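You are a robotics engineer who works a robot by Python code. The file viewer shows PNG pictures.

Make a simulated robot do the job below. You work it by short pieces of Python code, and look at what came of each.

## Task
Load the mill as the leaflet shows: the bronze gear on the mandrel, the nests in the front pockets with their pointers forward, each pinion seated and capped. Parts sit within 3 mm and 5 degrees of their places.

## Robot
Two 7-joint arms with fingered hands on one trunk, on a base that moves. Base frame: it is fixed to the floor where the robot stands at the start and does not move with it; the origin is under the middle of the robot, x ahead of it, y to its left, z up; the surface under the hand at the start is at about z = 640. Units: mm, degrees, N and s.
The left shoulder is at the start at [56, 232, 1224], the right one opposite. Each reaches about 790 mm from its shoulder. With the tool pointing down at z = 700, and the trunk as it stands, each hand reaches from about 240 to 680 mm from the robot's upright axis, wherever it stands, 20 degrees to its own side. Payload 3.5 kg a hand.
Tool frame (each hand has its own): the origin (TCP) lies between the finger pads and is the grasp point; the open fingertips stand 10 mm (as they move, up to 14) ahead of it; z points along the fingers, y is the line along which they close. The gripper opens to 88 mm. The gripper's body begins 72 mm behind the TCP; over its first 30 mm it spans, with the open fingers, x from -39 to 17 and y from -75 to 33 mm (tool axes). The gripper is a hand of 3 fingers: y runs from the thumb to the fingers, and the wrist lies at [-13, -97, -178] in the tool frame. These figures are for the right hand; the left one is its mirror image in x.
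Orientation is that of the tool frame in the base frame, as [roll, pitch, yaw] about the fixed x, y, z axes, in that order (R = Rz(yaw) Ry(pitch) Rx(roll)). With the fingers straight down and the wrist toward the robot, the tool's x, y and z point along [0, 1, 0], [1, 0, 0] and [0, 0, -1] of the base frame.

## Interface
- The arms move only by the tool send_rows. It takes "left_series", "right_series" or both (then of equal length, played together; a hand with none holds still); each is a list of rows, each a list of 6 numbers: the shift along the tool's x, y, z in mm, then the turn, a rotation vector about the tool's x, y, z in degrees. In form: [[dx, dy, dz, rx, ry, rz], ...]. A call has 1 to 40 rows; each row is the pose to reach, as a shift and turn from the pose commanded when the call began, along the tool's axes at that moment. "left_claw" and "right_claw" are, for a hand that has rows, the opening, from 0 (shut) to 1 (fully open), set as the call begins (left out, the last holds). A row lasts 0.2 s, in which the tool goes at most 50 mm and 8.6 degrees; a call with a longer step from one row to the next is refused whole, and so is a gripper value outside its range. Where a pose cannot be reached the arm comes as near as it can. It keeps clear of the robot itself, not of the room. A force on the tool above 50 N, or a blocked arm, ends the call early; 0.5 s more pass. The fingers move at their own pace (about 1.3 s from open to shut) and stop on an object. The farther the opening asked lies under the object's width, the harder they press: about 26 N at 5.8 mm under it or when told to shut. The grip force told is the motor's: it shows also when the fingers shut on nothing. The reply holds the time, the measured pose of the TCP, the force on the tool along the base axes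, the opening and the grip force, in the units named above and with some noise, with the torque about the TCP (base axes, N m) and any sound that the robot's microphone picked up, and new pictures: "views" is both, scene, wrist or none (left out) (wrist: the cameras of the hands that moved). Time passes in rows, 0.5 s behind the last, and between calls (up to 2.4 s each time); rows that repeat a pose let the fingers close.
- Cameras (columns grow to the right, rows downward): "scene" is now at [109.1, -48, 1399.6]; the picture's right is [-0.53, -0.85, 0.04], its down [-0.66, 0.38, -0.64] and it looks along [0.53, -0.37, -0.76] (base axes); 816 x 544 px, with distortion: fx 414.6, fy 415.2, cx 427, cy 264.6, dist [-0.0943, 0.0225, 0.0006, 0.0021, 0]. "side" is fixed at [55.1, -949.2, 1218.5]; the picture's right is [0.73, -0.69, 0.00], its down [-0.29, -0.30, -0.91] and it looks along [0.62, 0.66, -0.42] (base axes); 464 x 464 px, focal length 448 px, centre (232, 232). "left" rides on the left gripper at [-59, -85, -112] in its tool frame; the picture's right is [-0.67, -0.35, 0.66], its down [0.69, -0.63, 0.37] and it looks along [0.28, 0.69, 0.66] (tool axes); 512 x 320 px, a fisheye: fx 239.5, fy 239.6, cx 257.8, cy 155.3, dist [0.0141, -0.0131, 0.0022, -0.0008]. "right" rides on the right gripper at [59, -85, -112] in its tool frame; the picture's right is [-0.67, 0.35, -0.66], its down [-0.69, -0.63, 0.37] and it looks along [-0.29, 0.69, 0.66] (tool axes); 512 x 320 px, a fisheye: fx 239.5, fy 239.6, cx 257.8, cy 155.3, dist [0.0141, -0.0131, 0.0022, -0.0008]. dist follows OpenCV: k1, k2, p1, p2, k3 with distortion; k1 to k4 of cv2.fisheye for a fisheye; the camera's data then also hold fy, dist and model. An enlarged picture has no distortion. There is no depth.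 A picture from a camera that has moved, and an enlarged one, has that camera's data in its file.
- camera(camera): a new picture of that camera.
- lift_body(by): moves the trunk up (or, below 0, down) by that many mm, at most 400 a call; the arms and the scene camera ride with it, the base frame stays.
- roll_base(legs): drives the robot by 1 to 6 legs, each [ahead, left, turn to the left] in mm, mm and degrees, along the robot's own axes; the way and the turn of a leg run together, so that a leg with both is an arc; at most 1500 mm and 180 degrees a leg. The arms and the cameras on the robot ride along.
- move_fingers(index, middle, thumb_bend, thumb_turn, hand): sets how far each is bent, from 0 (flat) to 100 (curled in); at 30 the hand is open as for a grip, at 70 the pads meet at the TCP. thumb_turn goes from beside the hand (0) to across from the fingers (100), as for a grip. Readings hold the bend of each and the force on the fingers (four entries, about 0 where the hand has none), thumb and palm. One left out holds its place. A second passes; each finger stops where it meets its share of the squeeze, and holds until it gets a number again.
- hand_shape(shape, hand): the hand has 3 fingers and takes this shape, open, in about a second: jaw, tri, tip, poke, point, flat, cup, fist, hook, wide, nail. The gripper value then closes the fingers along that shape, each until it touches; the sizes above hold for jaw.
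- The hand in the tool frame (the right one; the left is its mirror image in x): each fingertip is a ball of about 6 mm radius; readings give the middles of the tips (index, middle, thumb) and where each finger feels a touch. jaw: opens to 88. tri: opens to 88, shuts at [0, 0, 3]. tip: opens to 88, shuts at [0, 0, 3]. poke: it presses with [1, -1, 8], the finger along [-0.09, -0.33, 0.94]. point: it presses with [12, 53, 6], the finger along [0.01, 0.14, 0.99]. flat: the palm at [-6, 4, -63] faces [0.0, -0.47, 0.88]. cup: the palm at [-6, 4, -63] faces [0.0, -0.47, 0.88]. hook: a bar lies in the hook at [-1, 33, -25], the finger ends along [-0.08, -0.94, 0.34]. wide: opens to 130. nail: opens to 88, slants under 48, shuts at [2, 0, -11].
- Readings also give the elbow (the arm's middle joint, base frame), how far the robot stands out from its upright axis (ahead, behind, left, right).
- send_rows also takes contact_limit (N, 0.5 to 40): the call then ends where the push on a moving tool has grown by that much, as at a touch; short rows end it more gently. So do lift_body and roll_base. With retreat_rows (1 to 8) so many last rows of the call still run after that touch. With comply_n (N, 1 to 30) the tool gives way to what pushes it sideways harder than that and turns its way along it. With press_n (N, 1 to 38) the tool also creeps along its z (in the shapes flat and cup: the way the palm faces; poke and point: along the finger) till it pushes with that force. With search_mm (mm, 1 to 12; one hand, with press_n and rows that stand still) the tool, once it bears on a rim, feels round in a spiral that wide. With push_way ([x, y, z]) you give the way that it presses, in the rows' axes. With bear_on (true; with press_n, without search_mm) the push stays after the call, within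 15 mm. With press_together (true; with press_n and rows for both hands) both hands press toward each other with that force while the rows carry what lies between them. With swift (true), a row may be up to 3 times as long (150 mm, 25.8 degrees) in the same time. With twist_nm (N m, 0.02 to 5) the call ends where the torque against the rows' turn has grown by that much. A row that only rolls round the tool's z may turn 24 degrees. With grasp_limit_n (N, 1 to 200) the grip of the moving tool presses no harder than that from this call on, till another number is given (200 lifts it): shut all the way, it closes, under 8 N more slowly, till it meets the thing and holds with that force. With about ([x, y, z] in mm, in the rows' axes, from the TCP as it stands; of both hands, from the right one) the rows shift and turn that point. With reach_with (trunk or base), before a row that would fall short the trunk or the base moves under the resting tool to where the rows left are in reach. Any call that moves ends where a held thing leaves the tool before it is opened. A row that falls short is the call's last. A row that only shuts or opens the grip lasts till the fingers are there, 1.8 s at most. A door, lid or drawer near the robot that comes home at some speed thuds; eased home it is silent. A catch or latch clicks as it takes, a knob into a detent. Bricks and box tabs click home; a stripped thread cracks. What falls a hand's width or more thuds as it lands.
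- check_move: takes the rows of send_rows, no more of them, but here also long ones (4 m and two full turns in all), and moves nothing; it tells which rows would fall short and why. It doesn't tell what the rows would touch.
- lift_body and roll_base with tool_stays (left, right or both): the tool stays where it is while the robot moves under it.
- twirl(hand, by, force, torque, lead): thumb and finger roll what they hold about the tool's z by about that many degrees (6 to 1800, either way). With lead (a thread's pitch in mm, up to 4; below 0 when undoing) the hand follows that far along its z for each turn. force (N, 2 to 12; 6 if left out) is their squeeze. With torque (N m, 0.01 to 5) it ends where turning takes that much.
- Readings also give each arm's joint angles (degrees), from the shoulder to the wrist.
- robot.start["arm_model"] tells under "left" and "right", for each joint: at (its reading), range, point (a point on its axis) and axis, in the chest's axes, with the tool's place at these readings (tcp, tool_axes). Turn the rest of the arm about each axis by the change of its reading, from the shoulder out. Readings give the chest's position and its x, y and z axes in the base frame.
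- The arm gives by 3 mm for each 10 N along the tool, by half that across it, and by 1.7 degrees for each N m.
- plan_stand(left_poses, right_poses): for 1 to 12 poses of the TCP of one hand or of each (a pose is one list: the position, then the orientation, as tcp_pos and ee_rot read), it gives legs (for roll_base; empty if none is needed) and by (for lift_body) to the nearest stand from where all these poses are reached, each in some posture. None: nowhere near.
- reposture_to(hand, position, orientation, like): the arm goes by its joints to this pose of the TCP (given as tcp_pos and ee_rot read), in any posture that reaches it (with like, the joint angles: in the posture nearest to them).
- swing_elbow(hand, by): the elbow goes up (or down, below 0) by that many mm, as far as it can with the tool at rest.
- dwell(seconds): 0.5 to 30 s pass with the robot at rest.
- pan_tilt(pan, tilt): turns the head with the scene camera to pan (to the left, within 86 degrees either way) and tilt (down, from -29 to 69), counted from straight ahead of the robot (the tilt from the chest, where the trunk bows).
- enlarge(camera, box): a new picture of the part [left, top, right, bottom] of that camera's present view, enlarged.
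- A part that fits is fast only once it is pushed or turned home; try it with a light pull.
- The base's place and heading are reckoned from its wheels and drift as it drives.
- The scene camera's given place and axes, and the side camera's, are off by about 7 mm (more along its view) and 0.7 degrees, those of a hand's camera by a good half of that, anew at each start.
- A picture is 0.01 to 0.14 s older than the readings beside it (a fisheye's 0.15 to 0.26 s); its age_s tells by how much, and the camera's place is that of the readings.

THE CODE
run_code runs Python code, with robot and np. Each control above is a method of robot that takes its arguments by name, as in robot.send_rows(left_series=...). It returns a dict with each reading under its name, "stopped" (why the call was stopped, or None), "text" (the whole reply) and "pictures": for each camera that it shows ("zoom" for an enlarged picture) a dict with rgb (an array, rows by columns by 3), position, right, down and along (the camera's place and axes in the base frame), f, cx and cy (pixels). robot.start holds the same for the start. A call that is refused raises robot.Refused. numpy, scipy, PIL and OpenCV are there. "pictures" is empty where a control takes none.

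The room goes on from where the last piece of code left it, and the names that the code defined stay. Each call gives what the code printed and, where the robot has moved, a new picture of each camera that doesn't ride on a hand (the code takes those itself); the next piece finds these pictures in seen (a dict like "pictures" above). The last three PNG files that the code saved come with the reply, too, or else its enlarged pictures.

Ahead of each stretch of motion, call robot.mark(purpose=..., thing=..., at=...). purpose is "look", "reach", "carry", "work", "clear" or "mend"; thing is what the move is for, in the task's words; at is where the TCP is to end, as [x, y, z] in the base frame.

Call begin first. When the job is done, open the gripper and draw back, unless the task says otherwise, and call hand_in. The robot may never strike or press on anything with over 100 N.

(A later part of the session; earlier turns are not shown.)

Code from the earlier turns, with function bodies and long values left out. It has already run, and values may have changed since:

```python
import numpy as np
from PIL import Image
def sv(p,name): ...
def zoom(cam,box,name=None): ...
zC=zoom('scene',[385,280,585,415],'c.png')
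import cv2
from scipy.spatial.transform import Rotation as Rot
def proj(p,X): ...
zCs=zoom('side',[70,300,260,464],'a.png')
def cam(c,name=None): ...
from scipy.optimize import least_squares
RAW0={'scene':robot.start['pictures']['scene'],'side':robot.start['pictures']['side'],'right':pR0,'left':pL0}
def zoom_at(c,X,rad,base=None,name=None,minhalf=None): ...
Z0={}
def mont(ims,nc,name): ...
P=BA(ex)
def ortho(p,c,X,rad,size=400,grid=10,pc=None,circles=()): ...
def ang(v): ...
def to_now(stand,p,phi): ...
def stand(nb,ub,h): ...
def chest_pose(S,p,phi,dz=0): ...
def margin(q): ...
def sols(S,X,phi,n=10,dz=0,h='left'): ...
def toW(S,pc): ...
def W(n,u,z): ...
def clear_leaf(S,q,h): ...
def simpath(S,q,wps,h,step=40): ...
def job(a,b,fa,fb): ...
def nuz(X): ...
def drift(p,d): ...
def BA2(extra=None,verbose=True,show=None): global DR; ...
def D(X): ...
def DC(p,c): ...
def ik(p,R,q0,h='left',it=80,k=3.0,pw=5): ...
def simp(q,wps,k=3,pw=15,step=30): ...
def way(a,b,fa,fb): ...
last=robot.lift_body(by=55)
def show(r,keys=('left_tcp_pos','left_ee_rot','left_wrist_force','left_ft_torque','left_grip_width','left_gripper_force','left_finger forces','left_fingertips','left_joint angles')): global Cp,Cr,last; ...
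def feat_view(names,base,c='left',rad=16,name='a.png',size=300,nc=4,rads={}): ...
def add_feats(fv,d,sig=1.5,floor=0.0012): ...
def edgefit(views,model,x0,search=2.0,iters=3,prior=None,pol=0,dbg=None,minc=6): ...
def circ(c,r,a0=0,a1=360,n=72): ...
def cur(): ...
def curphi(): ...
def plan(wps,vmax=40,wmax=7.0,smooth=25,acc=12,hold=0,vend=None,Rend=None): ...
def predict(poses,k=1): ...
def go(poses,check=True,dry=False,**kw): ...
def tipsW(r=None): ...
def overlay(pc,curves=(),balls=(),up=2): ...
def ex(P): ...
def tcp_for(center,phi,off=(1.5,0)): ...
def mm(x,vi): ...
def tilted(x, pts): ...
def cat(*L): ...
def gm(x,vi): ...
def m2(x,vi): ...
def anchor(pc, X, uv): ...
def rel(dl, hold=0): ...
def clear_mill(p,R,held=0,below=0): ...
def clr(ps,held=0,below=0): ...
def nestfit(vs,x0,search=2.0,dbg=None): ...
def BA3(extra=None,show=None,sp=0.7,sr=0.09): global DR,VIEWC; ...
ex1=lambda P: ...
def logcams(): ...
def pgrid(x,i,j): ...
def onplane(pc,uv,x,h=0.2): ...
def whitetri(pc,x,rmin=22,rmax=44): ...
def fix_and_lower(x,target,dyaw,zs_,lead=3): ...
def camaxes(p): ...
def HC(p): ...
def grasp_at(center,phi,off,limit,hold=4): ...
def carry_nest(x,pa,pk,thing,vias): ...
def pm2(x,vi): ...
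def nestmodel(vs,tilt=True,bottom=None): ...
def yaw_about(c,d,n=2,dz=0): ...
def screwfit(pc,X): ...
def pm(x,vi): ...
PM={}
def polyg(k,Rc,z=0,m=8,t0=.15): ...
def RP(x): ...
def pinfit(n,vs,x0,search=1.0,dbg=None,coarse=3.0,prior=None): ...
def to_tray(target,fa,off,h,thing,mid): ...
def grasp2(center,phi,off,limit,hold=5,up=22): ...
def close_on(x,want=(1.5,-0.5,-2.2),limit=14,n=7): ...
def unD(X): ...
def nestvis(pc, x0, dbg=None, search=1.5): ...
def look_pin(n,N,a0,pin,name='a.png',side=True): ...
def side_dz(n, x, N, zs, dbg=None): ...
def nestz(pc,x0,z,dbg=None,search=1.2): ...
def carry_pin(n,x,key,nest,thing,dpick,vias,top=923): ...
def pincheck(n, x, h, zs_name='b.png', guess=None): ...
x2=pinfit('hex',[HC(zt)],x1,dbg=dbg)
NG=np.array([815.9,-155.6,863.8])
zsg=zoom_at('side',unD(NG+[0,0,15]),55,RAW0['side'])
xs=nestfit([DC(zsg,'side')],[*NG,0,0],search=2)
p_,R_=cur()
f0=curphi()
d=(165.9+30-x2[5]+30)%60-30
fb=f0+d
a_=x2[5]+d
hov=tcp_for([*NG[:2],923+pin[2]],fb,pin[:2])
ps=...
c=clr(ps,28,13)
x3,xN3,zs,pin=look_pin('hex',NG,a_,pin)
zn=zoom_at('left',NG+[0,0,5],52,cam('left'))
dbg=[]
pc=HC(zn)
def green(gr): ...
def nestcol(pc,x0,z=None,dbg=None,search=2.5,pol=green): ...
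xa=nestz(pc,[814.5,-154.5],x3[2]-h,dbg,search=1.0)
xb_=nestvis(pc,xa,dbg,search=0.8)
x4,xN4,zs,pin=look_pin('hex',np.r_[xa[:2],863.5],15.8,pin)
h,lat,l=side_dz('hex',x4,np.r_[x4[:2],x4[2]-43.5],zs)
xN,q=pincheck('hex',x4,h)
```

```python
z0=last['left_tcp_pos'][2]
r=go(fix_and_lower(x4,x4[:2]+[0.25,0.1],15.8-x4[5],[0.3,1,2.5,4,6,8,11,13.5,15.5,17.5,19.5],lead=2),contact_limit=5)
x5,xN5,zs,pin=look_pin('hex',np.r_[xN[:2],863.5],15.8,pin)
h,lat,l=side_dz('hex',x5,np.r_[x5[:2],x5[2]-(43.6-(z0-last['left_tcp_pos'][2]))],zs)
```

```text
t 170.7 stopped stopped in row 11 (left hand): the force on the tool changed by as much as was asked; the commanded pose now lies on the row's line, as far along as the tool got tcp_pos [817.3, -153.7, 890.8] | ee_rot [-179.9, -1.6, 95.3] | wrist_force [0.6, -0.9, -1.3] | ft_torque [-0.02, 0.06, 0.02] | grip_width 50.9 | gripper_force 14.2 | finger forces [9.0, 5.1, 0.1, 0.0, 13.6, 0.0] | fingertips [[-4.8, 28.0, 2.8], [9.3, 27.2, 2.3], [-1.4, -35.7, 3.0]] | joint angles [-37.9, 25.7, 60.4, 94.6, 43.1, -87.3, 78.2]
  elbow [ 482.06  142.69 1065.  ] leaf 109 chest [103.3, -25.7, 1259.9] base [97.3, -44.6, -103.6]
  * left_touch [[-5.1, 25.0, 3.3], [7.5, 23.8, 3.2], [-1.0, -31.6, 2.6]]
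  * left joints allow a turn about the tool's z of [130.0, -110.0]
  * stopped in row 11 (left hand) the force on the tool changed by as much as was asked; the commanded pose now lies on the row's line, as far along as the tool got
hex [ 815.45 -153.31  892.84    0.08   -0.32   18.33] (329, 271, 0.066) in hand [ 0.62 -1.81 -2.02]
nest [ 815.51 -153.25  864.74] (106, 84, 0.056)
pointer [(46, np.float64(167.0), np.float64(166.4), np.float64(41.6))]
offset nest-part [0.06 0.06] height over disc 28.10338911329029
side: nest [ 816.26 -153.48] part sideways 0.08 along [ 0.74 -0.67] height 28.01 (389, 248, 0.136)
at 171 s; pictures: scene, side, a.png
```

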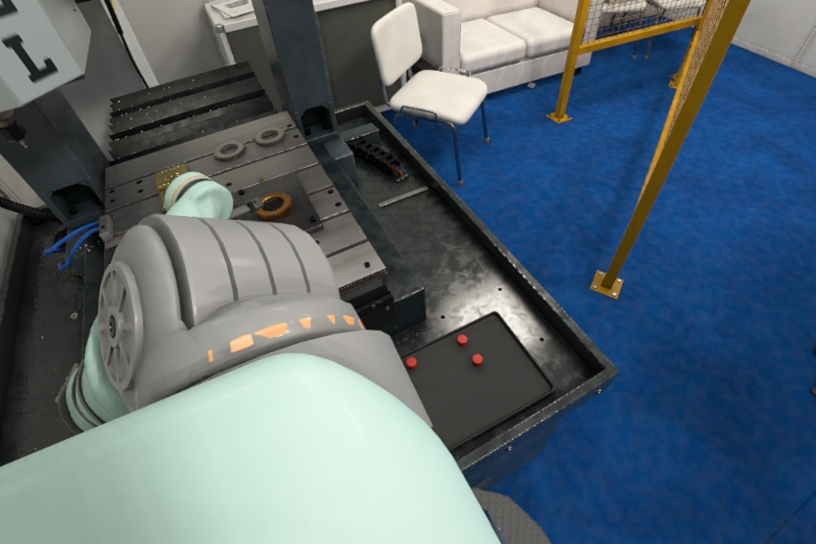

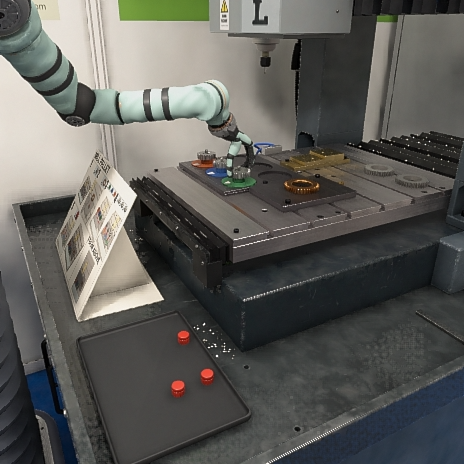

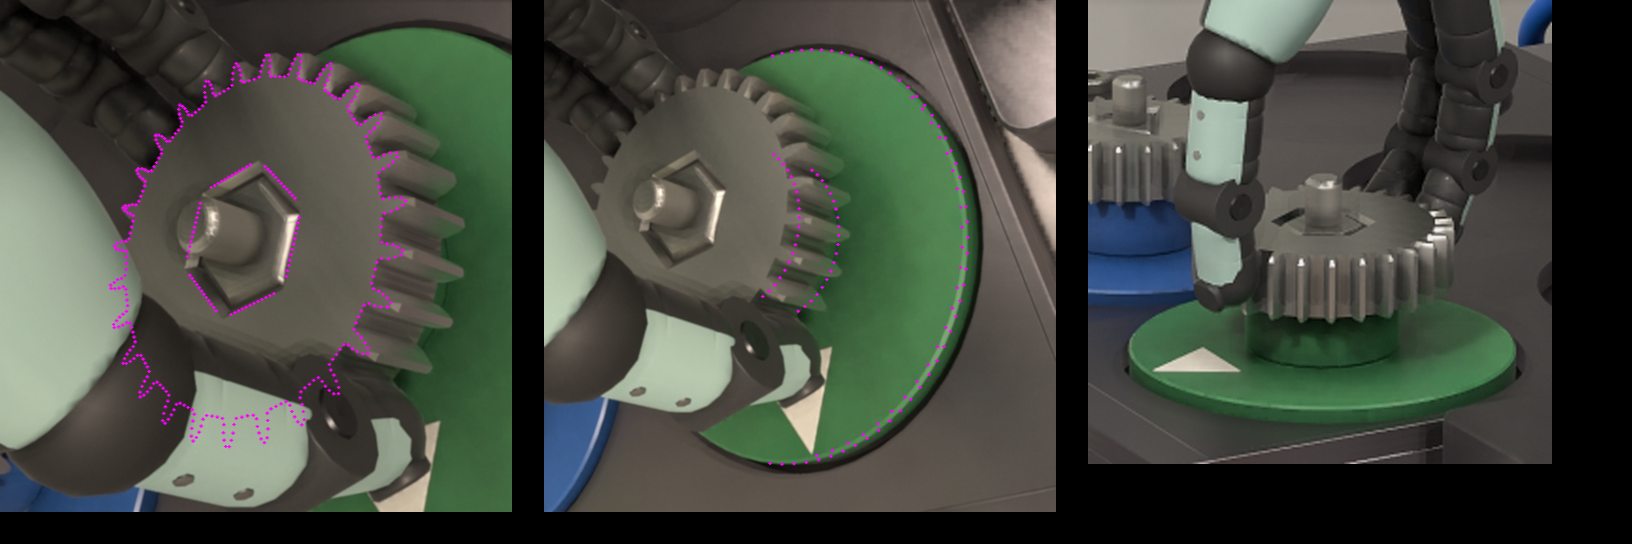

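```python
robot.mark(purpose='clear',thing='hexagon pinion',at=[817.3,-153.7,942.0])
r=robot.send_rows(left_series=[[0]*6],left_claw=0.76); show(r)
def red(gr): return np.abs(gr[...,0]-.5*gr[...,1]-.5*gr[...,2])
def capmodel(vs,dims=None,tilt=False):
    def f(x,vi):
        r1,hh,r2=(x[-3:] if dims is None else dims); a=ang(vs[vi]['position']-x[:3])
        xx=x[:5] if tilt else np.r_[x[:3],0,0]
        return tilted(xx,cat(circ([0,0,-1.0],r1-.45,a+95,a+265,36),circ([0,0,-hh],r2,a-70,a+70,28)))
    return f
dbg=[]; CAP={}
for n,k in (('c1','cap1'),('c2','cap2'),('c3','cap3')):
    vs=[DC(Z0[n,c],c) for c in ('scene','side','right')]
    x,info=edgefit(vs,capmodel(vs),[*P[k],11.2,17.5,11.0],search=1.5,iters=6,pol=red,dbg=dbg if n=='c3' else None); print(n,x,info,nuz(x[:3])); CAP[n]=x
ims=[cv2.resize(d[72:472,72:472] if i==0 else d[:464,:464] if i==1 else d[56:456,56:456],(400,400)) for i,d in enumerate(dbg)]
for z in (644,652):
    for pc in (DC(zC,'scene'),):
        im=ortho(pc,None,[*CAP['c1'][:2],z],50,size=400,grid=10,pc=pc); ims.append(cv2.convertScaleAbs(im,alpha=1.8))
pc=DC(zCs,'side'); ims.append(cv2.convertScaleAbs(ortho(pc,None,[*CAP['c1'][:2],652],50,size=400,grid=10,pc=pc),alpha=1.8))
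mont(ims,3,'a.png')
```

```text
t 172.1 stopped None tcp_pos [817.0, -154.1, 890.5] | ee_rot [-179.8, -1.8, 95.3] | wrist_force [-0.3, -0.2, -0.9] | ft_torque [-0.02, 0.02, 0.01] | grip_width 65.7 | gripper_force 0.1 | finger forces [0.0, 0.1, 0.0, 0.1, 0.1, 0.0] | fingertips [[-4.4, 39.3, 3.1], [9.8, 39.3, 2.5], [-0.1, -41.4, 1.8]] | joint angles [-37.8, 25.6, 60.4, 94.6, 43.0, -87.3, 78.3]
  elbow [ 482.06  142.69 1065.  ] leaf 109 chest [103.2, -25.7, 1260.0] base [97.3, -44.6, -103.6]
  * left_mean force [0.32, -0.01, -0.19]
  * right_mean force [0.18, 0.04, 0.06]
  * left joints allow a turn about the tool's z of [130.0, -110.0]
c1 [ 499.39 -343.54  661.92   10.97   17.74   10.73] (163, 122, 0.082) [ 563.15 -224.2   661.92]
c2 [ 466.6  -460.16  661.78   11.04   17.66   10.67] (167, 121, 0.112) [ 557.06 -345.18  661.78]
c3 [ 411.44 -449.72  661.69   11.07   17.81   10.5 ] (172, 126, 0.099) [ 500.95 -347.24  661.69]
at 172 s; pictures: scene, side, a.png
```

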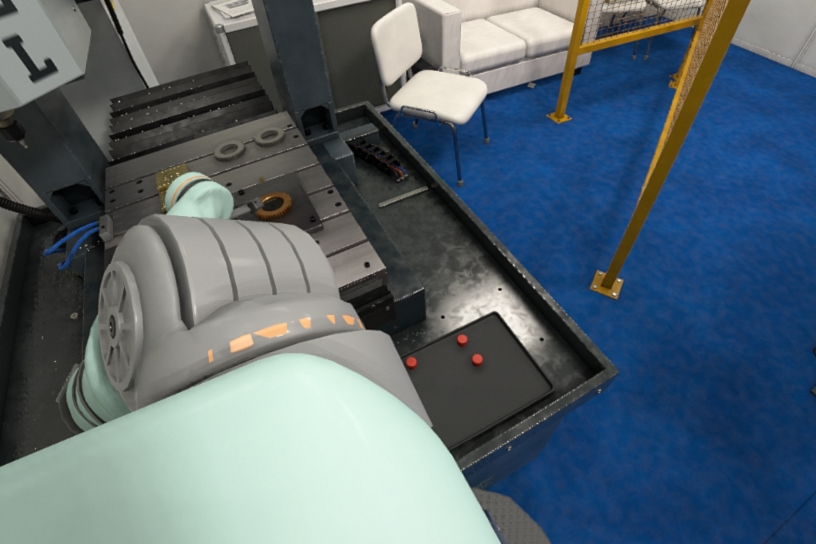

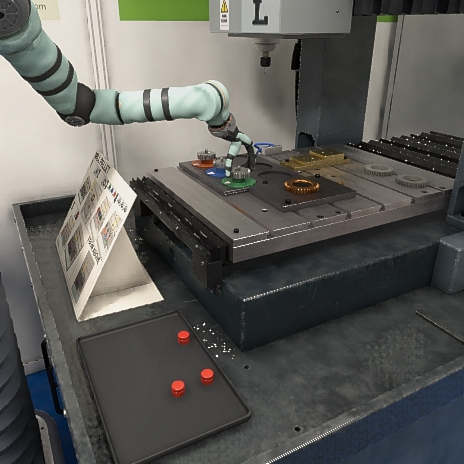

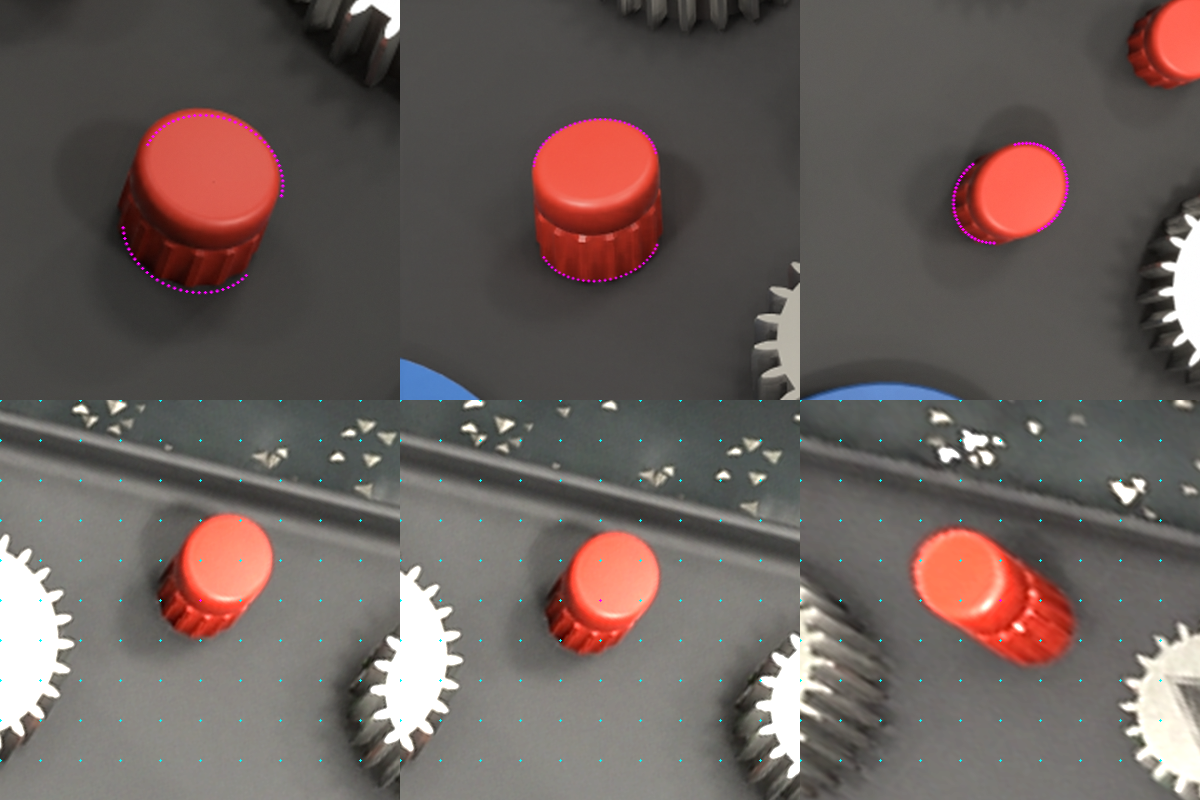

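```python
CD=(11.0,17.8,10.7)
ps=to_tray(CAP['c3'][:3],-42,(2,0),30,'first red cap',W(515,-340,770))
r=go(ps)
def capfit(pc,x0,tilt=False,dbg=None,search=2.5,extra=None):
    vs=[pc]+(extra or [])
    x,info=edgefit(vs,capmodel(vs,CD,tilt),x0,search=search,iters=6,pol=red,dbg=dbg)
    p_,R_=cur(); print('cap',x,info,'in hand',R_.T@(x[:3]-p_)); return x
pL34=logcams(); sv(pL34,'b.png'); zt=zoom_at('left',CAP['c3'][:3]-[0,0,8],22,pL34); dbg=[]
xc=capfit(HC(zt),CAP['c3'][:3],dbg=dbg,search=4)
zs=zoom('side',[180,135,265,200]); im=np.zeros((544,544,3),np.uint8); im[:464,:464]=zs['rgb']; dbg.append(im); mont(dbg,2,'a.png')
```

```text
24 pred err 0.0 margin 21 leaf 55 q [ -7.  21. -11.  86.   2. -76. 104.] elbow [449. -25. 975.]
[ 23.  40.  64.  55.  51.  50.  50.  52.  63.  62.  57.  60.  78.  94.  91.  79.  84.  96. 101. 105. 107. 108. 108. 108.]
[[-0.0, -0.0, 6.0], [-0.0, -1.0, 23.0], [-8.0, -10.0, 47.0], [-30.0, -40.0, 50.0], [-53.0, -71.0, 50.0]]
t 177.5 stopped None tcp_pos [411.8, -452.2, 690.1] | ee_rot [-179.9, -0.3, 48.2] | wrist_force [0.6, 0.1, -0.3] | ft_torque [0.04, -0.03, -0.01] | grip_width 66.9 | gripper_force 0.2 | finger forces [0.0, 0.0, 0.0, 0.1, 0.0, 0.1] | fingertips [[-4.4, 39.3, 3.1], [10.3, 39.6, 4.2], [-0.1, -41.4, 1.8]] | joint angles [-6.9, 20.7, -10.4, 85.8, 2.3, -75.7, 103.8]
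  elbow [449.61 -24.37 975.7 ] leaf 61 chest [100.6, -26.8, 1259.6] base [97.3, -44.6, -103.6]
  * left_mean force [-0.07, 0.07, 0.22]
  * right_mean force [-0.14, -0.26, -0.22]
  * left joints allow a turn about the tool's z of [350.0, -100.0]
cap [ 412.95 -448.99  661.58] (64, 55, 0.066) in hand [ 3.01 -1.23 28.54]
at 178 s; pictures: scene, side, b.png, a.png
```

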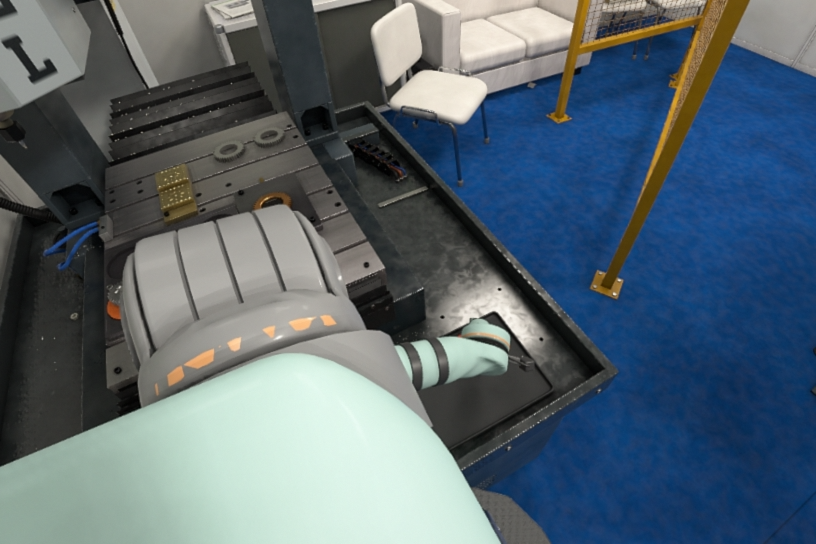

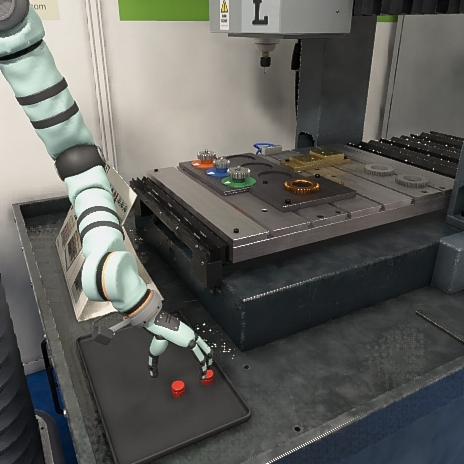

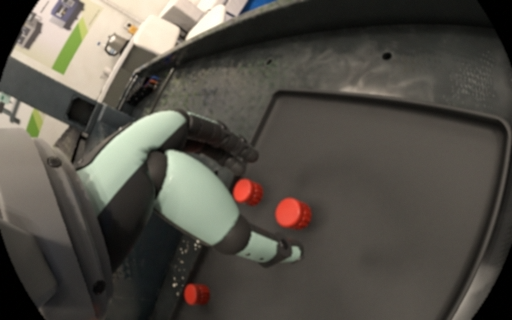

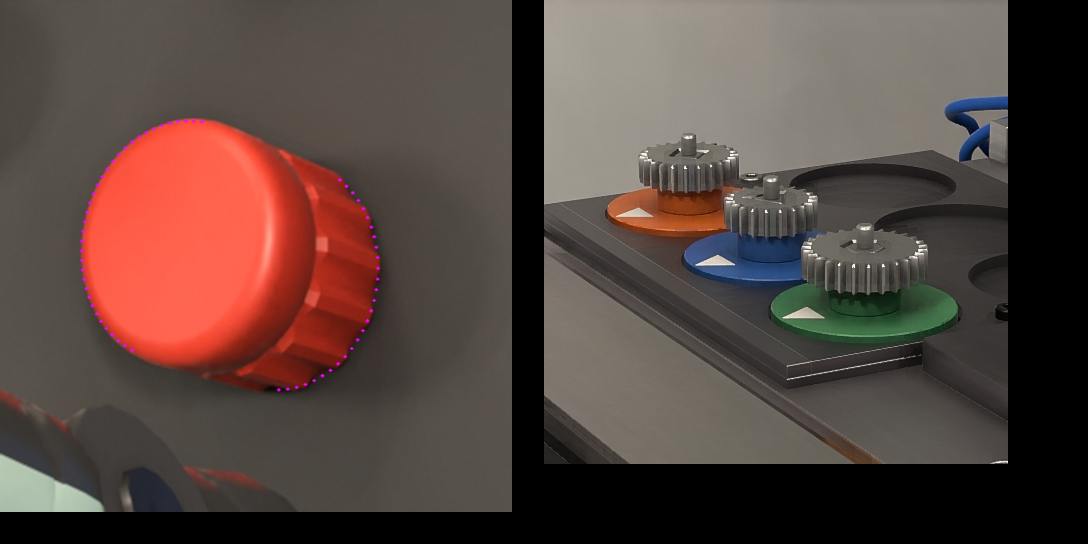

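```python
def grab_cap(xc,phi,depth=4.5,claw=0.40,yoff=-0.5,limit=12):
    tg_=tcp_for([*xc[:2],xc[2]-depth],phi,(2.0,yoff)); p_,_=cur()
    ps=plan([(np.r_[tg_[:2],p_[2]-6],phi),(tg_,phi)],vmax=10,acc=3,smooth=4)
    r=go(ps,contact_limit=3,left_claw=claw)
    pl_=logcams(); zt=zoom_at('left',xc[:3]-[0,0,8],26,pl_); dbg=[]
    x1=capfit(HC(zt),xc,dbg=dbg)
    if r['stopped']: mont(dbg,1,'a.png'); return None
    r=close_on(x1,want=(2.0,yoff,-depth),limit=limit,n=8)
    pl_=logcams(); zt=zoom_at('left',xc[:3]-[0,0,8],26,pl_)
    x2=capfit(HC(zt),np.r_[x1,0,0],True,dbg=dbg); mont(dbg,2,'a.png'); return x2
x2=grab_cap(xc,-42)
```

```text
t 179.8 stopped None tcp_pos [412.1, -451.5, 657.1] | ee_rot [-179.9, 0.2, 47.8] | wrist_force [0.4, 0.3, -0.4] | ft_torque [0.02, 0.0, -0.03] | grip_width 35.6 | gripper_force 0.1 | finger forces [0.0, 0.0, 0.1, 0.1, 0.1, 0.0] | fingertips [[-4.5, 22.5, 3.4], [10.2, 23.4, 3.2], [0.0, -23.9, 3.2]] | joint angles [-4.6, 20.9, -13.3, 76.8, -1.8, -68.1, 106.6]
  elbow [447.95 -38.28 973.2 ] leaf 60 chest [100.6, -26.8, 1260.0] base [97.3, -44.6, -103.6]
  * left joints allow a turn about the tool's z of [160.0, -90.0]
cap [ 412.19 -450.18  661.82] (61, 58, 0.038) in hand [ 1.02 -0.83 -4.72]
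t 181.8 stopped None tcp_pos [411.6, -453.4, 656.5] | ee_rot [-179.9, 0.2, 47.8] | wrist_force [-0.3, 0.4, 0.4] | ft_torque [0.03, 0.01, -0.03] | grip_width 14.4 | gripper_force 10.6 | finger forces [6.1, 2.7, 0.0, 0.1, 9.2, 0.0] | fingertips [[-5.9, 12.8, 3.5], [10.9, 14.1, 2.4], [0.2, -13.6, 3.2]] | joint angles [-4.4, 20.8, -13.3, 76.5, -1.8, -68.2, 106.6]
  elbow [446.75 -41.12 975.4 ] leaf 60 chest [100.6, -26.8, 1260.0] base [97.3, -44.6, -103.6]
  * left_mean force [-0.03, -0.16, 0.39]
  * left_touch [[-3.8, 11.4, 3.6], [6.9, 9.7, 2.9], [-0.5, -9.8, 1.9]]
  * right_mean force [-0.1, -0.08, 0.0]
  * left joints allow a turn about the tool's z of [160.0, -90.0]
cap [ 402.67 -445.96  678.1    -8.69   24.24] (42, 31, 0.106) in hand [ -0.56 -11.65 -21.57]
at 182 s; pictures: scene, side, a.png
```

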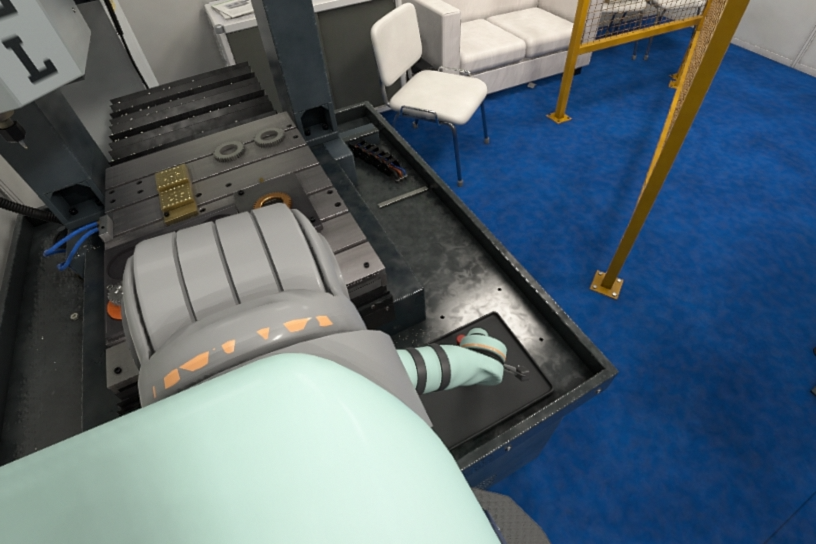

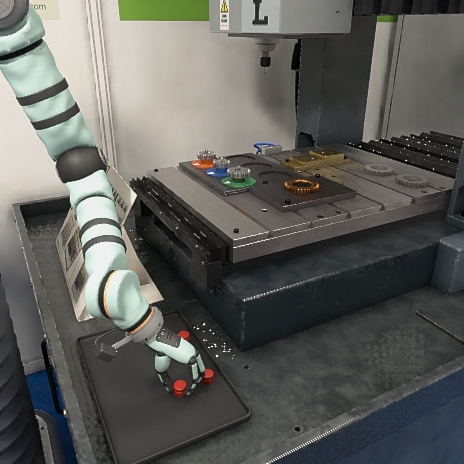

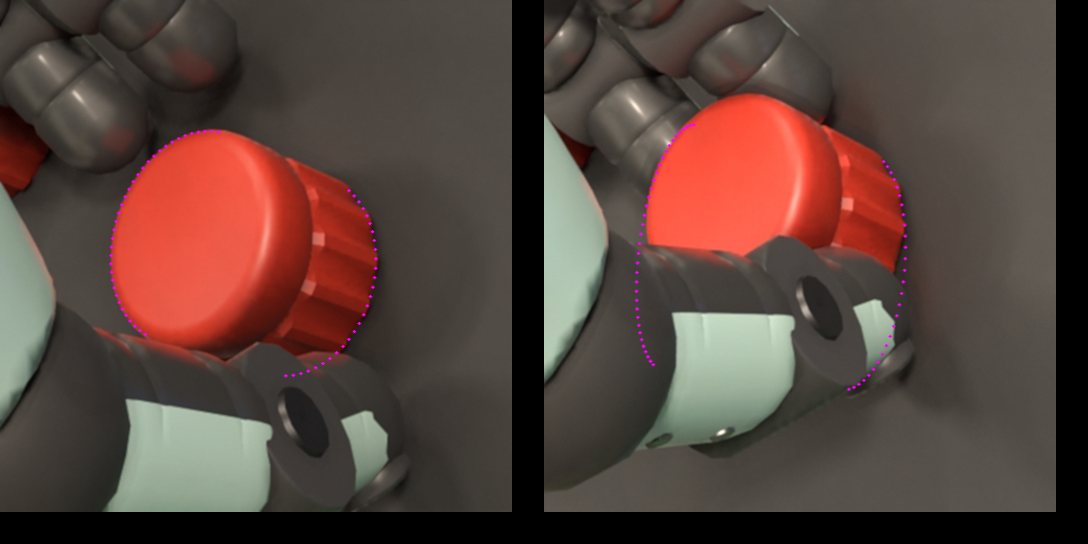

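```python
def lines(r,a,z0,z1,n=8):
    t=np.radians(a); Nn=np.tile([np.cos(t),np.sin(t),0],(n,1)); return Nn*r+np.outer(np.linspace(z0,z1,n),[0,0,1]),Nn
def edgefit2(views,model,x0,search=2.0,iters=5,prior=None,pol=0,dbg=None,minc=6):
    # as edgefit, but the model gives the tangents too
    x=np.array(x0,float)
    for it in range(iters):
        meas=[]
        for vi,pc in enumerate(views):
            X,Tn=model(x,vi); uv=proj(pc,X); tg_=proj(pc,X+Tn*.1)-uv; nn=np.stack([tg_[:,1],-tg_[:,0]],1); nn/=np.linalg.norm(nn,axis=1)[:,None]
            sc=pc['f']/np.mean((X-pc['position'])@pc['along']); L=max(3,search*sc/(1+it*.7)); s=np.arange(-L,L+.01,.5)
            pts=uv[:,None]+nn[:,None]*s[None,:,None]; im=cv2.GaussianBlur(np.asarray(pc['rgb']).astype(np.float32),(0,0),1.2)
            pr=cv2.remap(im,pts[...,0].astype(np.float32),pts[...,1].astype(np.float32),cv2.INTER_LINEAR,borderValue=(np.nan,)*3)
            gr=np.gradient(pr,axis=1)*2; gm=np.nan_to_num(pol(gr) if callable(pol) else np.linalg.norm(gr,axis=2))
            j=(gm*np.exp(-.5*(s/L)**2)).argmax(1); ar=np.arange(len(j)); ok=(gm[ar,j]>minc/6)&(j>0)&(j<len(s)-1)
            jj=np.clip(j,1,len(s)-2); a,b,c=[gm[ar,jj+k] for k in(-1,0,1)]
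            meas.append((uv+nn*(s[jj]+.5*np.clip(.5*(a-c)/(a-2*b+c-1e-9),-1,1))[:,None],nn,ok,sc))
        def res(x):
            r=[(((proj(pc,model(x,vi)[0])-meas[vi][0])*meas[vi][1]).sum(1)/meas[vi][3])[meas[vi][2]]/.15 for vi,pc in enumerate(views)]
            return np.concatenate(r+([prior(x)] if prior else []))
        sol=least_squares(res,x,loss='cauchy'); x=sol.x
    if dbg is not None:
        for vi,pc in enumerate(views): dbg.append(cv2.resize(overlay(pc,[model(x,vi)[0]],up=1)[:512,max(0,(pc['rgb'].shape[1]-542)//2):][:,:542],(512,512)))
    return x,(len(sol.fun),int((np.abs(sol.fun)<1.5).sum()),round(float(np.median(np.abs(sol.fun))*.15),3))
def tcirc(*a,**k): X,Nn=circ(*a,**k); return X,np.cross([0,0,1],Nn)
def tline(*a,**k): X,Nn=lines(*a,**k); return X,np.tile([0,0,1.],(len(X),1))
def cappts(pc,c,d,half):
    a=ang(pc['position']-c); R1,HB,HH,R2=d; v=pc['position']-c; el=np.arctan2(v[2],np.hypot(*v[:2])); e=1.6
    top=lambda a0,a1,n:tcirc([0,0,-e+e*np.cos(el)],R1-e+e*np.sin(el),a0,a1,n)
    if half: return cat(top(a+112,a+185,30),tline(R1,a+86,-2.5,-HB+.5),tline(R2+.3,a+86,-HB-1.5,-HH+1),tcirc([0,0,-HB],R1-.2,a-5,a+70,20),tcirc([0,0,-HH],R2,a+5,a+70,20))
    return cat(top(a+115,a+245,36),tline(R1,a+89,-2.5,-HB+.5),tline(R1,a-89,-2.5,-HB+.5),tcirc([0,0,-HB],R1-.2,a-60,a+60,20),tcirc([0,0,-HH],R2,a-65,a+65,24))
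vs=[DC(Z0[n,c],c) for n,c in (('c3','side'),('c3','scene'),('c2','side'),('c2','scene'))]; cs=[CAP[n][:3] for n in ('c3','c3','c2','c2')]; dbg=[]
def m(x,vi):
    c=cs[vi]+[x[4+2*vi],x[5+2*vi],0]; X,Tn=cappts(vs[vi],c,x[:4],False); return X+c,Tn
x,info=edgefit2(vs,m,[11,7.8,17.8,10.7]+[0]*8,search=1.5,pol=red,dbg=dbg); print(x,info); CD2=x[:4]; dbg=dbg[:2]
def capfit2(vs,half,x0,dbg=None,search=2.5,st=3.0,zprior=None):
    x0=np.array(x0,float)
    def m(x,vi):
        X,Tn=cappts(vs[vi],x[:3],CD2,half[vi]); R=Rot.from_rotvec(np.radians([x[3],x[4],0])).as_matrix(); return X@R.T+x[:3],Tn@R.T
    x,info=edgefit2(vs,m,x0,search=search,iters=7,pol=red,dbg=dbg,prior=lambda x:np.r_[x[3:5]/st,(x[2]-x0[2])/(zprior or 3)])
    p_,R_=cur(); print('cap',x,info,'in hand',R_.T@(x[:3]-p_)); return x
zt=zoom_at('left',xc[:3]-[0,0,8],26,cam('left')); p_,R_=cur()
x2=capfit2([HC(zt)],[True],[*(p_+R_@[2,1.5,-5]),0,0],dbg,zprior=.7)
zs=zoom_at('side',unD(x2[:3]-[0,0,5]),30,RAW0['side']); dbg.append(cv2.resize(zs['rgb'],(512,512))); mont(dbg,2,'a.png')
```

```text
[10.91  6.87 17.29 10.68 -0.17 -0.29  1.09 -0.04 -0.23 -0.31  1.06  0.02] (384, 378, 0.034)
cap [ 414.9  -453.43  661.63    2.8    -0.01] (89, 83, 0.031) in hand [ 2.18  2.46 -5.14]
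at 182 s; pictures: a.png
```

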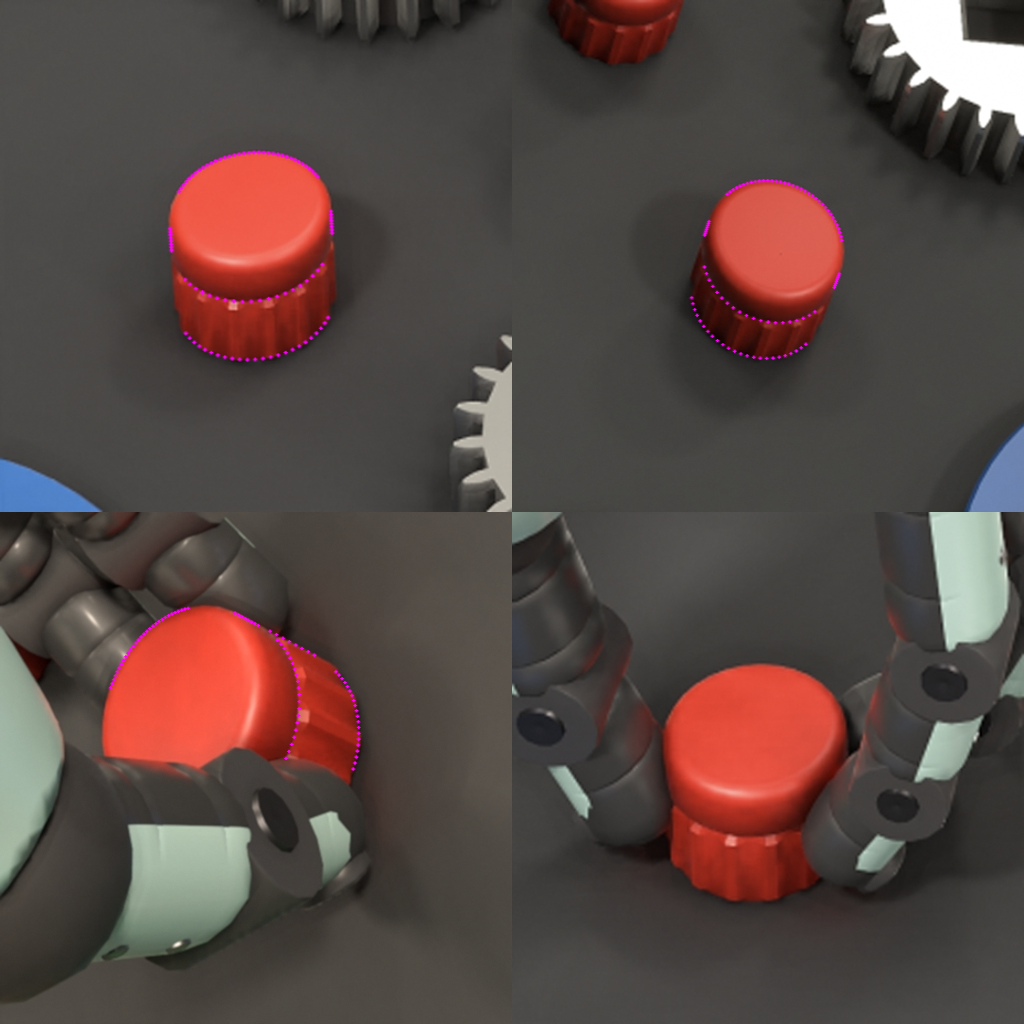

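```python
def carry_cap(x,N,fb,thing,first,top=926.5):
    p_,R_=cur(); cin=R_.T@(x[:3]-p_); f0=curphi(); d=fb-f0
    hov=tcp_for([*N[:2],top+cin[2]],fb,cin[:2])
    robot.mark(purpose='carry',thing=thing,at=[float(v) for v in hov-[0,0,top-909.5]])
    u1=nuz(hov)[1]
    ps=plan(first(p_,f0,d)+[(W(615,-312,915),f0+d*.5),(W(755,max(-130,u1-220),945),f0+d*.85),(hov+[0,0,20],fb),(hov,fb)],smooth=17,hold=2)
    print(len(ps),predict(ps)); c=clr(ps,11,13); print(c); assert c.min()>15
    go(ps); return cin
NO=np.array([856.2,25.3,863.8])
cin=carry_cap(x2,NO,-28,'red cap onto the orange nest',lambda p,f0,d:[(p+[0,0,55],f0),(W(515,-345,790),f0+d*.15)])
pL35=logcams(); sv(pL35,'b.png'); p_,R_=cur(); c0=p_+R_@cin
zt=zoom_at('left',c0-[0,0,8],24,pL35); zp=zoom_at('left',NO+[0,0,28],33,pL35); zs=zoom_at('side',unD(NO+[0,0,42]),36,RAW0['side']); dbg=[]
x3=capfit2([HC(zt)],[True],[*c0,0,0],dbg,zprior=1)
xP=pinfit('sq',[HC(zp)],[*NO[:2],NO[2]+28,0,0,78],dbg=dbg,prior=lambda x:x[3:5]/.2)
dbg=[cv2.resize(d,(512,512)) for d in dbg]+[cv2.resize(zs['rgb'],(512,512))]; mont(dbg,3,'a.png')
```

```text
28 pred err 0.0 margin 4 leaf 53 q [-56.  23.  74.  71.  90. -61.  -5.] elbow [ 452.  217. 1128.]
[107. 107. 106. 103.  96.  90.  96.  82.  80.  65.  59.  61.  65.  69.  72.  64.  59.  58.  68.  67.  67.  66.  65.  60.  49.  45.  45.  45.]
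t 188.1 stopped None tcp_pos [852.2, 26.8, 920.9] | ee_rot [179.4, -0.1, 62.1] | wrist_force [0.6, -0.1, -0.2] | ft_torque [-0.01, 0.01, -0.01] | grip_width 13.2 | gripper_force 8.6 | finger forces [5.3, 4.3, 0.1, 0.0, 7.6, 0.0] | fingertips [[-5.1, 11.2, 2.9], [8.6, 14.4, 3.6], [-1.0, -14.4, 3.5]] | joint angles [-51.3, 21.1, 80.8, 71.8, 86.6, -66.1, -6.0]
  elbow [ 446.62  205.6  1108.2 ] leaf 151 chest [102.4, -25.8, 1259.9] base [97.3, -44.6, -103.6]
  * left_mean force [-0.28, -0.11, -0.12]
  * left_touch [[-2.8, 7.6, 3.3], [8.4, 10.1, 3.2], [0.8, -10.4, 3.2]]
  * right_mean force [-0.08, 0.08, -0.06]
  * left joints allow a turn about the tool's z of [50.0, -150.0]
cap [855.51  29.76 926.32   0.35   1.42] (85, 81, 0.032) in hand [ 4.18  1.6  -5.4 ]
sq [856.2   22.8  892.35  -0.01   0.    77.79] (352, 293, 0.057) in hand [-1.71  5.11 28.6 ]
at 188 s; pictures: scene, side, b.png, a.png
```

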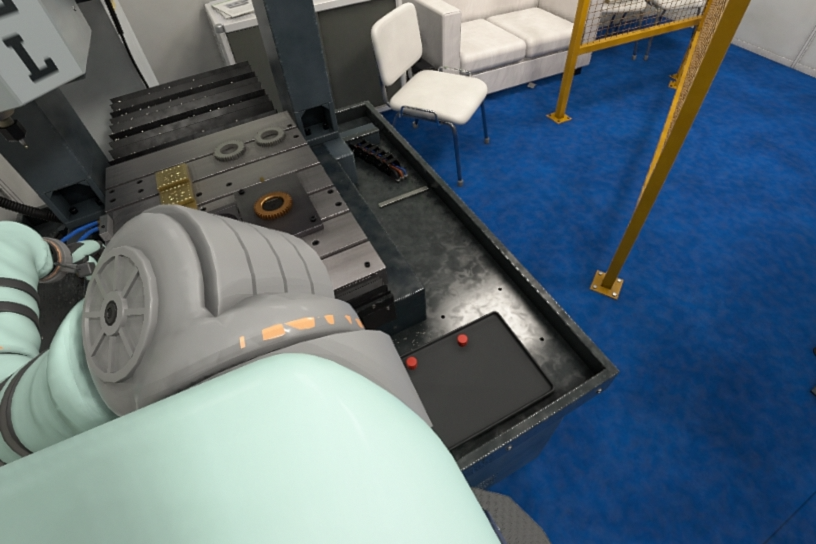

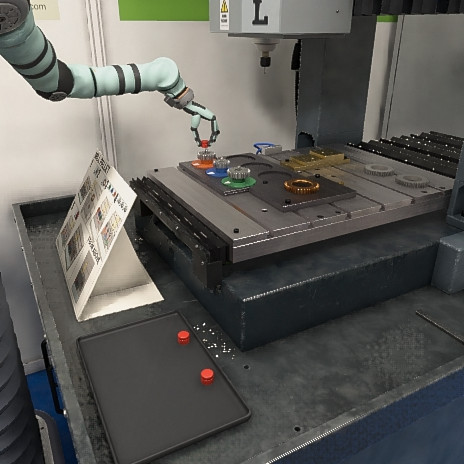

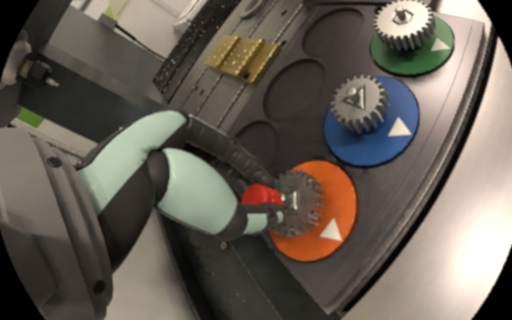

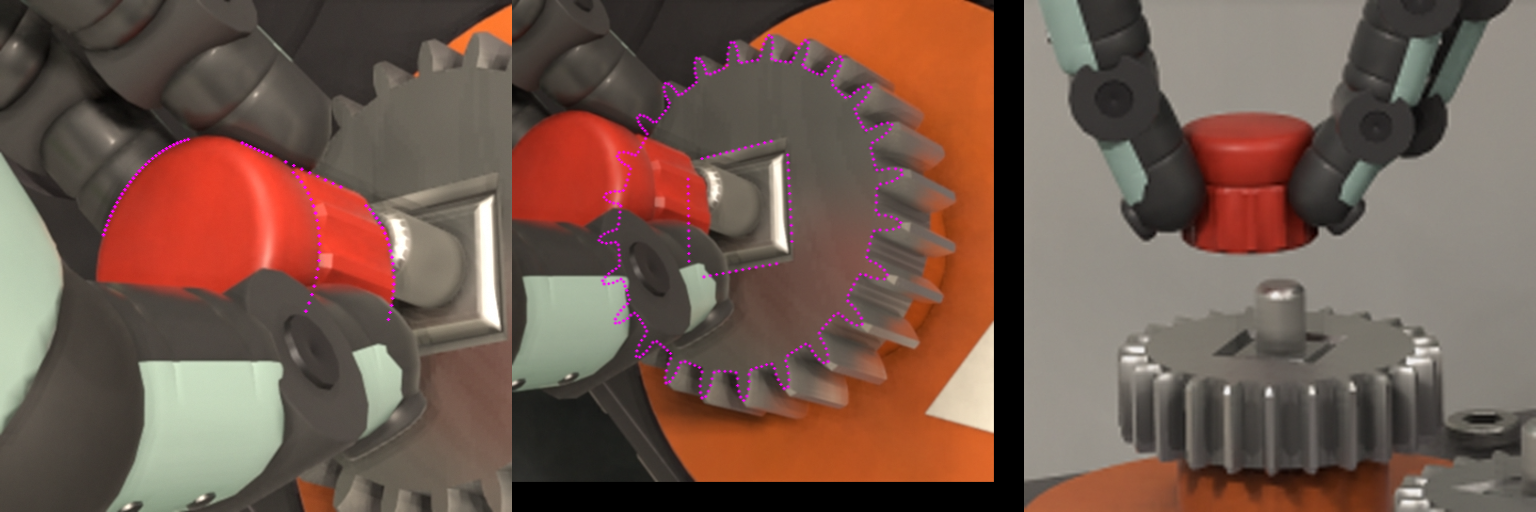

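```python
print(x3, xP, cur())
```

```text
[855.51  29.76 926.32   0.35   1.42] [856.2   22.8  892.35  -0.01   0.    77.79] (array([852.2,  26.8, 920.9]), array([[ 0.47,  0.88,  0.01],
       [ 0.88, -0.47, -0.  ],
       [ 0.  ,  0.01, -1.  ]]))
at 188 s; pictures: none, as the robot has not moved
```

```python
xx=x3.copy(); xx[3:5]*=0.5
ps=fix_and_lower(xx,xP[:2]+[0.3,0.3],0,[1.5,3.5,5.5,5.5,5.5],lead=3)
r=go(ps)
pl_=logcams(); p_,R_=cur()
g=p_+R_@[4.18,1.6,-5.4]
zt=zoom_at('left',g-[0,0,8],26,pl_); dbg=[]
x3=capfit2([HC(zt)],[True],[*g,0,0],dbg,zprior=.7)
zp=zoom_at('left',xP[:3],32,pl_)
xP2=pinfit('sq' if 'sq' in PM else list(PM)[0],[HC(zp)],xP,dbg=dbg,prior=lambda x:x[3:5]/.2)
zs=zoom_at('side',unD(np.r_[xP[:2],900]),32,RAW0['side'])
print(list(PM))
mont(dbg,2,'a.png'); from PIL import Image; Image.fromarray(np.asarray(zs['rgb'])).save('b.png')
```

```text
t 189.2 stopped None tcp_pos [851.5, 21.4, 916.5] | ee_rot [179.0, 0.1, 62.1] | wrist_force [0.6, -0.2, -0.5] | ft_torque [0.0, -0.01, 0.02] | grip_width 13.2 | gripper_force 8.3 | finger forces [5.2, 4.4, 0.0, 0.0, 7.6, 0.1] | fingertips [[-5.1, 11.2, 2.9], [8.6, 14.4, 3.6], [-1.0, -14.4, 3.5]] | joint angles [-50.5, 20.9, 80.5, 71.8, 85.9, -65.1, -6.2]
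  elbow [ 449.65  199.93 1103.4 ] leaf 146 chest [102.4, -25.8, 1259.9] base [97.3, -44.6, -103.6]
  * left_mean force [-0.24, 0.27, -0.44]
  * left_touch [[-3.0, 7.5, 2.9], [7.8, 9.5, 3.1], [1.0, -10.3, 2.4]]
  * right_mean force [-0.07, -0.03, -0.51]
  * left joints allow a turn about the tool's z of [50.0, -150.0]
cap [855.    24.43 921.77  -0.1    0.94] (85, 83, 0.033) in hand [ 4.31  1.77 -5.25]
sq [855.33  24.43 893.47  -0.28   0.31  77.56] (307, 260, 0.071) in hand [ 4.51  1.57 23.06]
['hex', 'tri', 'sq']
Traceback (most recent call last):
  File "code103", line 12, in <module>
    mont(dbg,2,'a.png'); from PIL import Image; Image.fromarray(np.asarray(zs['rgb'])).save('b.png')
    ~~~~^^^^^^^^^^^^^^^
  File "code12", line 31, in mont
    for i,im in enumerate(ims): out[i//nc*h:i//nc*h+h,i%nc*w:i%nc*w+w]=im
                                ~~~^^^^^^^^^^^^^^^^^^^^^^^^^^^^^^^^^^^
ValueError: could not broadcast input array from shape (544,544,3) into shape (512,512,3)
at 189 s; pictures: scene, side, 600_zoom.png, 601_zoom.png, 602_zoom.png
```

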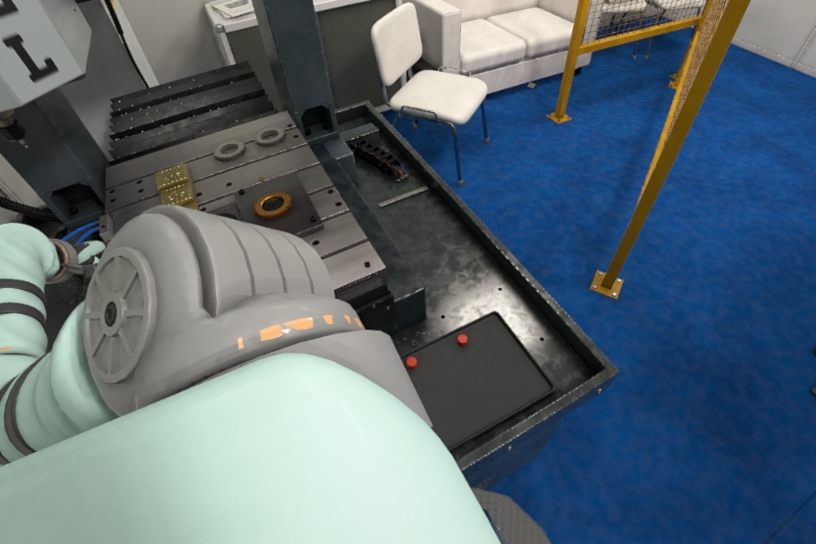

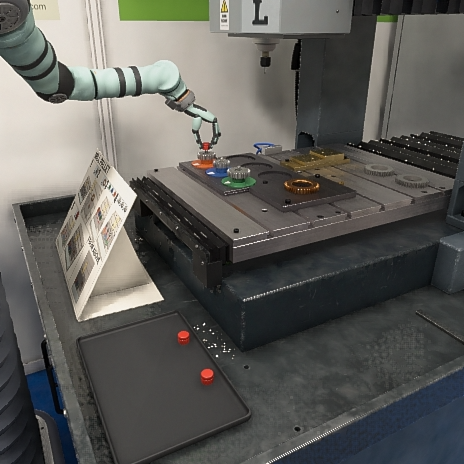

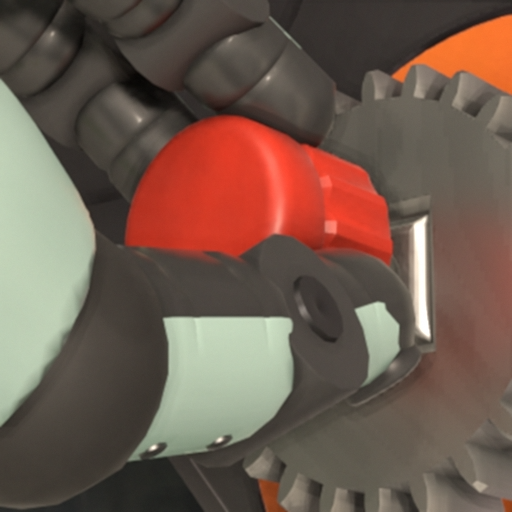

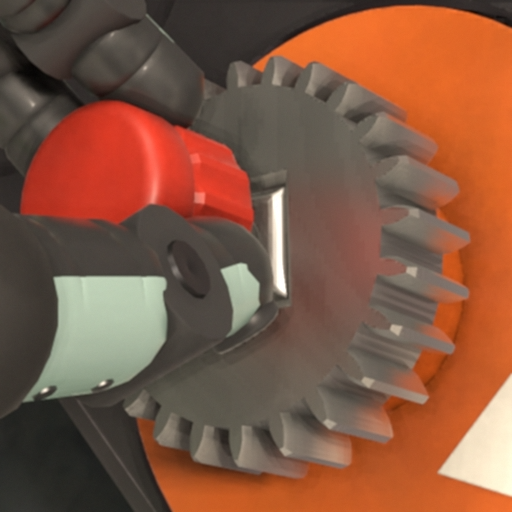

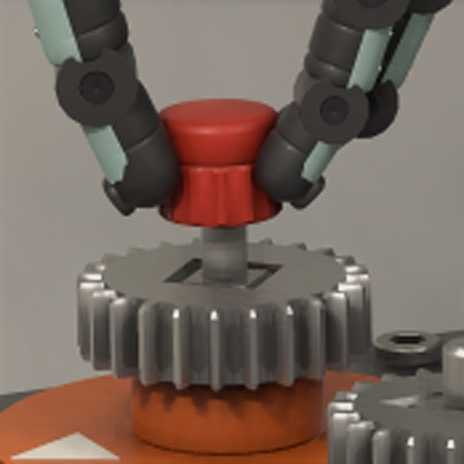

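```python
ps=rel([[0.6,0,-0.5],[1.0,-0.1,-1.5],[1.0,-0.1,-3],[1.0,-0.1,-5],[1.0,-0.1,-7],[1.0,-0.1,-9],[1.0,-0.1,-11],[1.0,-0.1,-12.5],[1.0,-0.1,-14],[1.0,-0.1,-15]])
r=go(ps,contact_limit=5)
print({k:v for k,v in r.items() if 'sound' in k or 'heard' in k})
pl_=logcams(); p_,R_=cur()
g=p_+R_@[4.31,1.77,-5.25]
zt=zoom_at('left',g-[0,0,8],26,pl_); dbg=[]
x3=capfit2([HC(zt)],[True],[*g,0,0],dbg,zprior=.7)
zs=zoom_at('side',unD(np.r_[xP[:2],900]),32,RAW0['side'])
```

```text
t 191.7 stopped None tcp_pos [854.0, 20.9, 902.9] | ee_rot [178.9, 0.1, 62.2] | wrist_force [-0.4, 0.6, 4.8] | ft_torque [0.02, -0.02, 0.02] | grip_width 14.0 | gripper_force 12.6 | finger forces [6.5, 6.1, 0.0, 0.0, 10.9, 0.0] | fingertips [[-4.8, 9.8, 3.3], [10.7, 14.5, 2.5], [0.4, -14.4, 3.2]] | joint angles [-49.2, 21.2, 80.1, 69.7, 85.3, -63.6, -8.3]
  elbow [ 450.37  194.96 1098.8 ] leaf 138 chest [101.0, -25.4, 1260.0] base [97.3, -44.6, -103.6]
  * left_touch [[-3.7, 7.2, 3.3], [9.2, 10.3, 2.6], [1.2, -9.3, 3.4]]
  * left joints allow a turn about the tool's z of [40.0, -140.0]
{}
cap [858.42  24.46 908.42   0.82   0.34] (85, 80, 0.041) in hand [ 5.21  2.35 -5.49]
at 192 s; pictures: scene, side, 608_zoom.png, 609_zoom.png
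```

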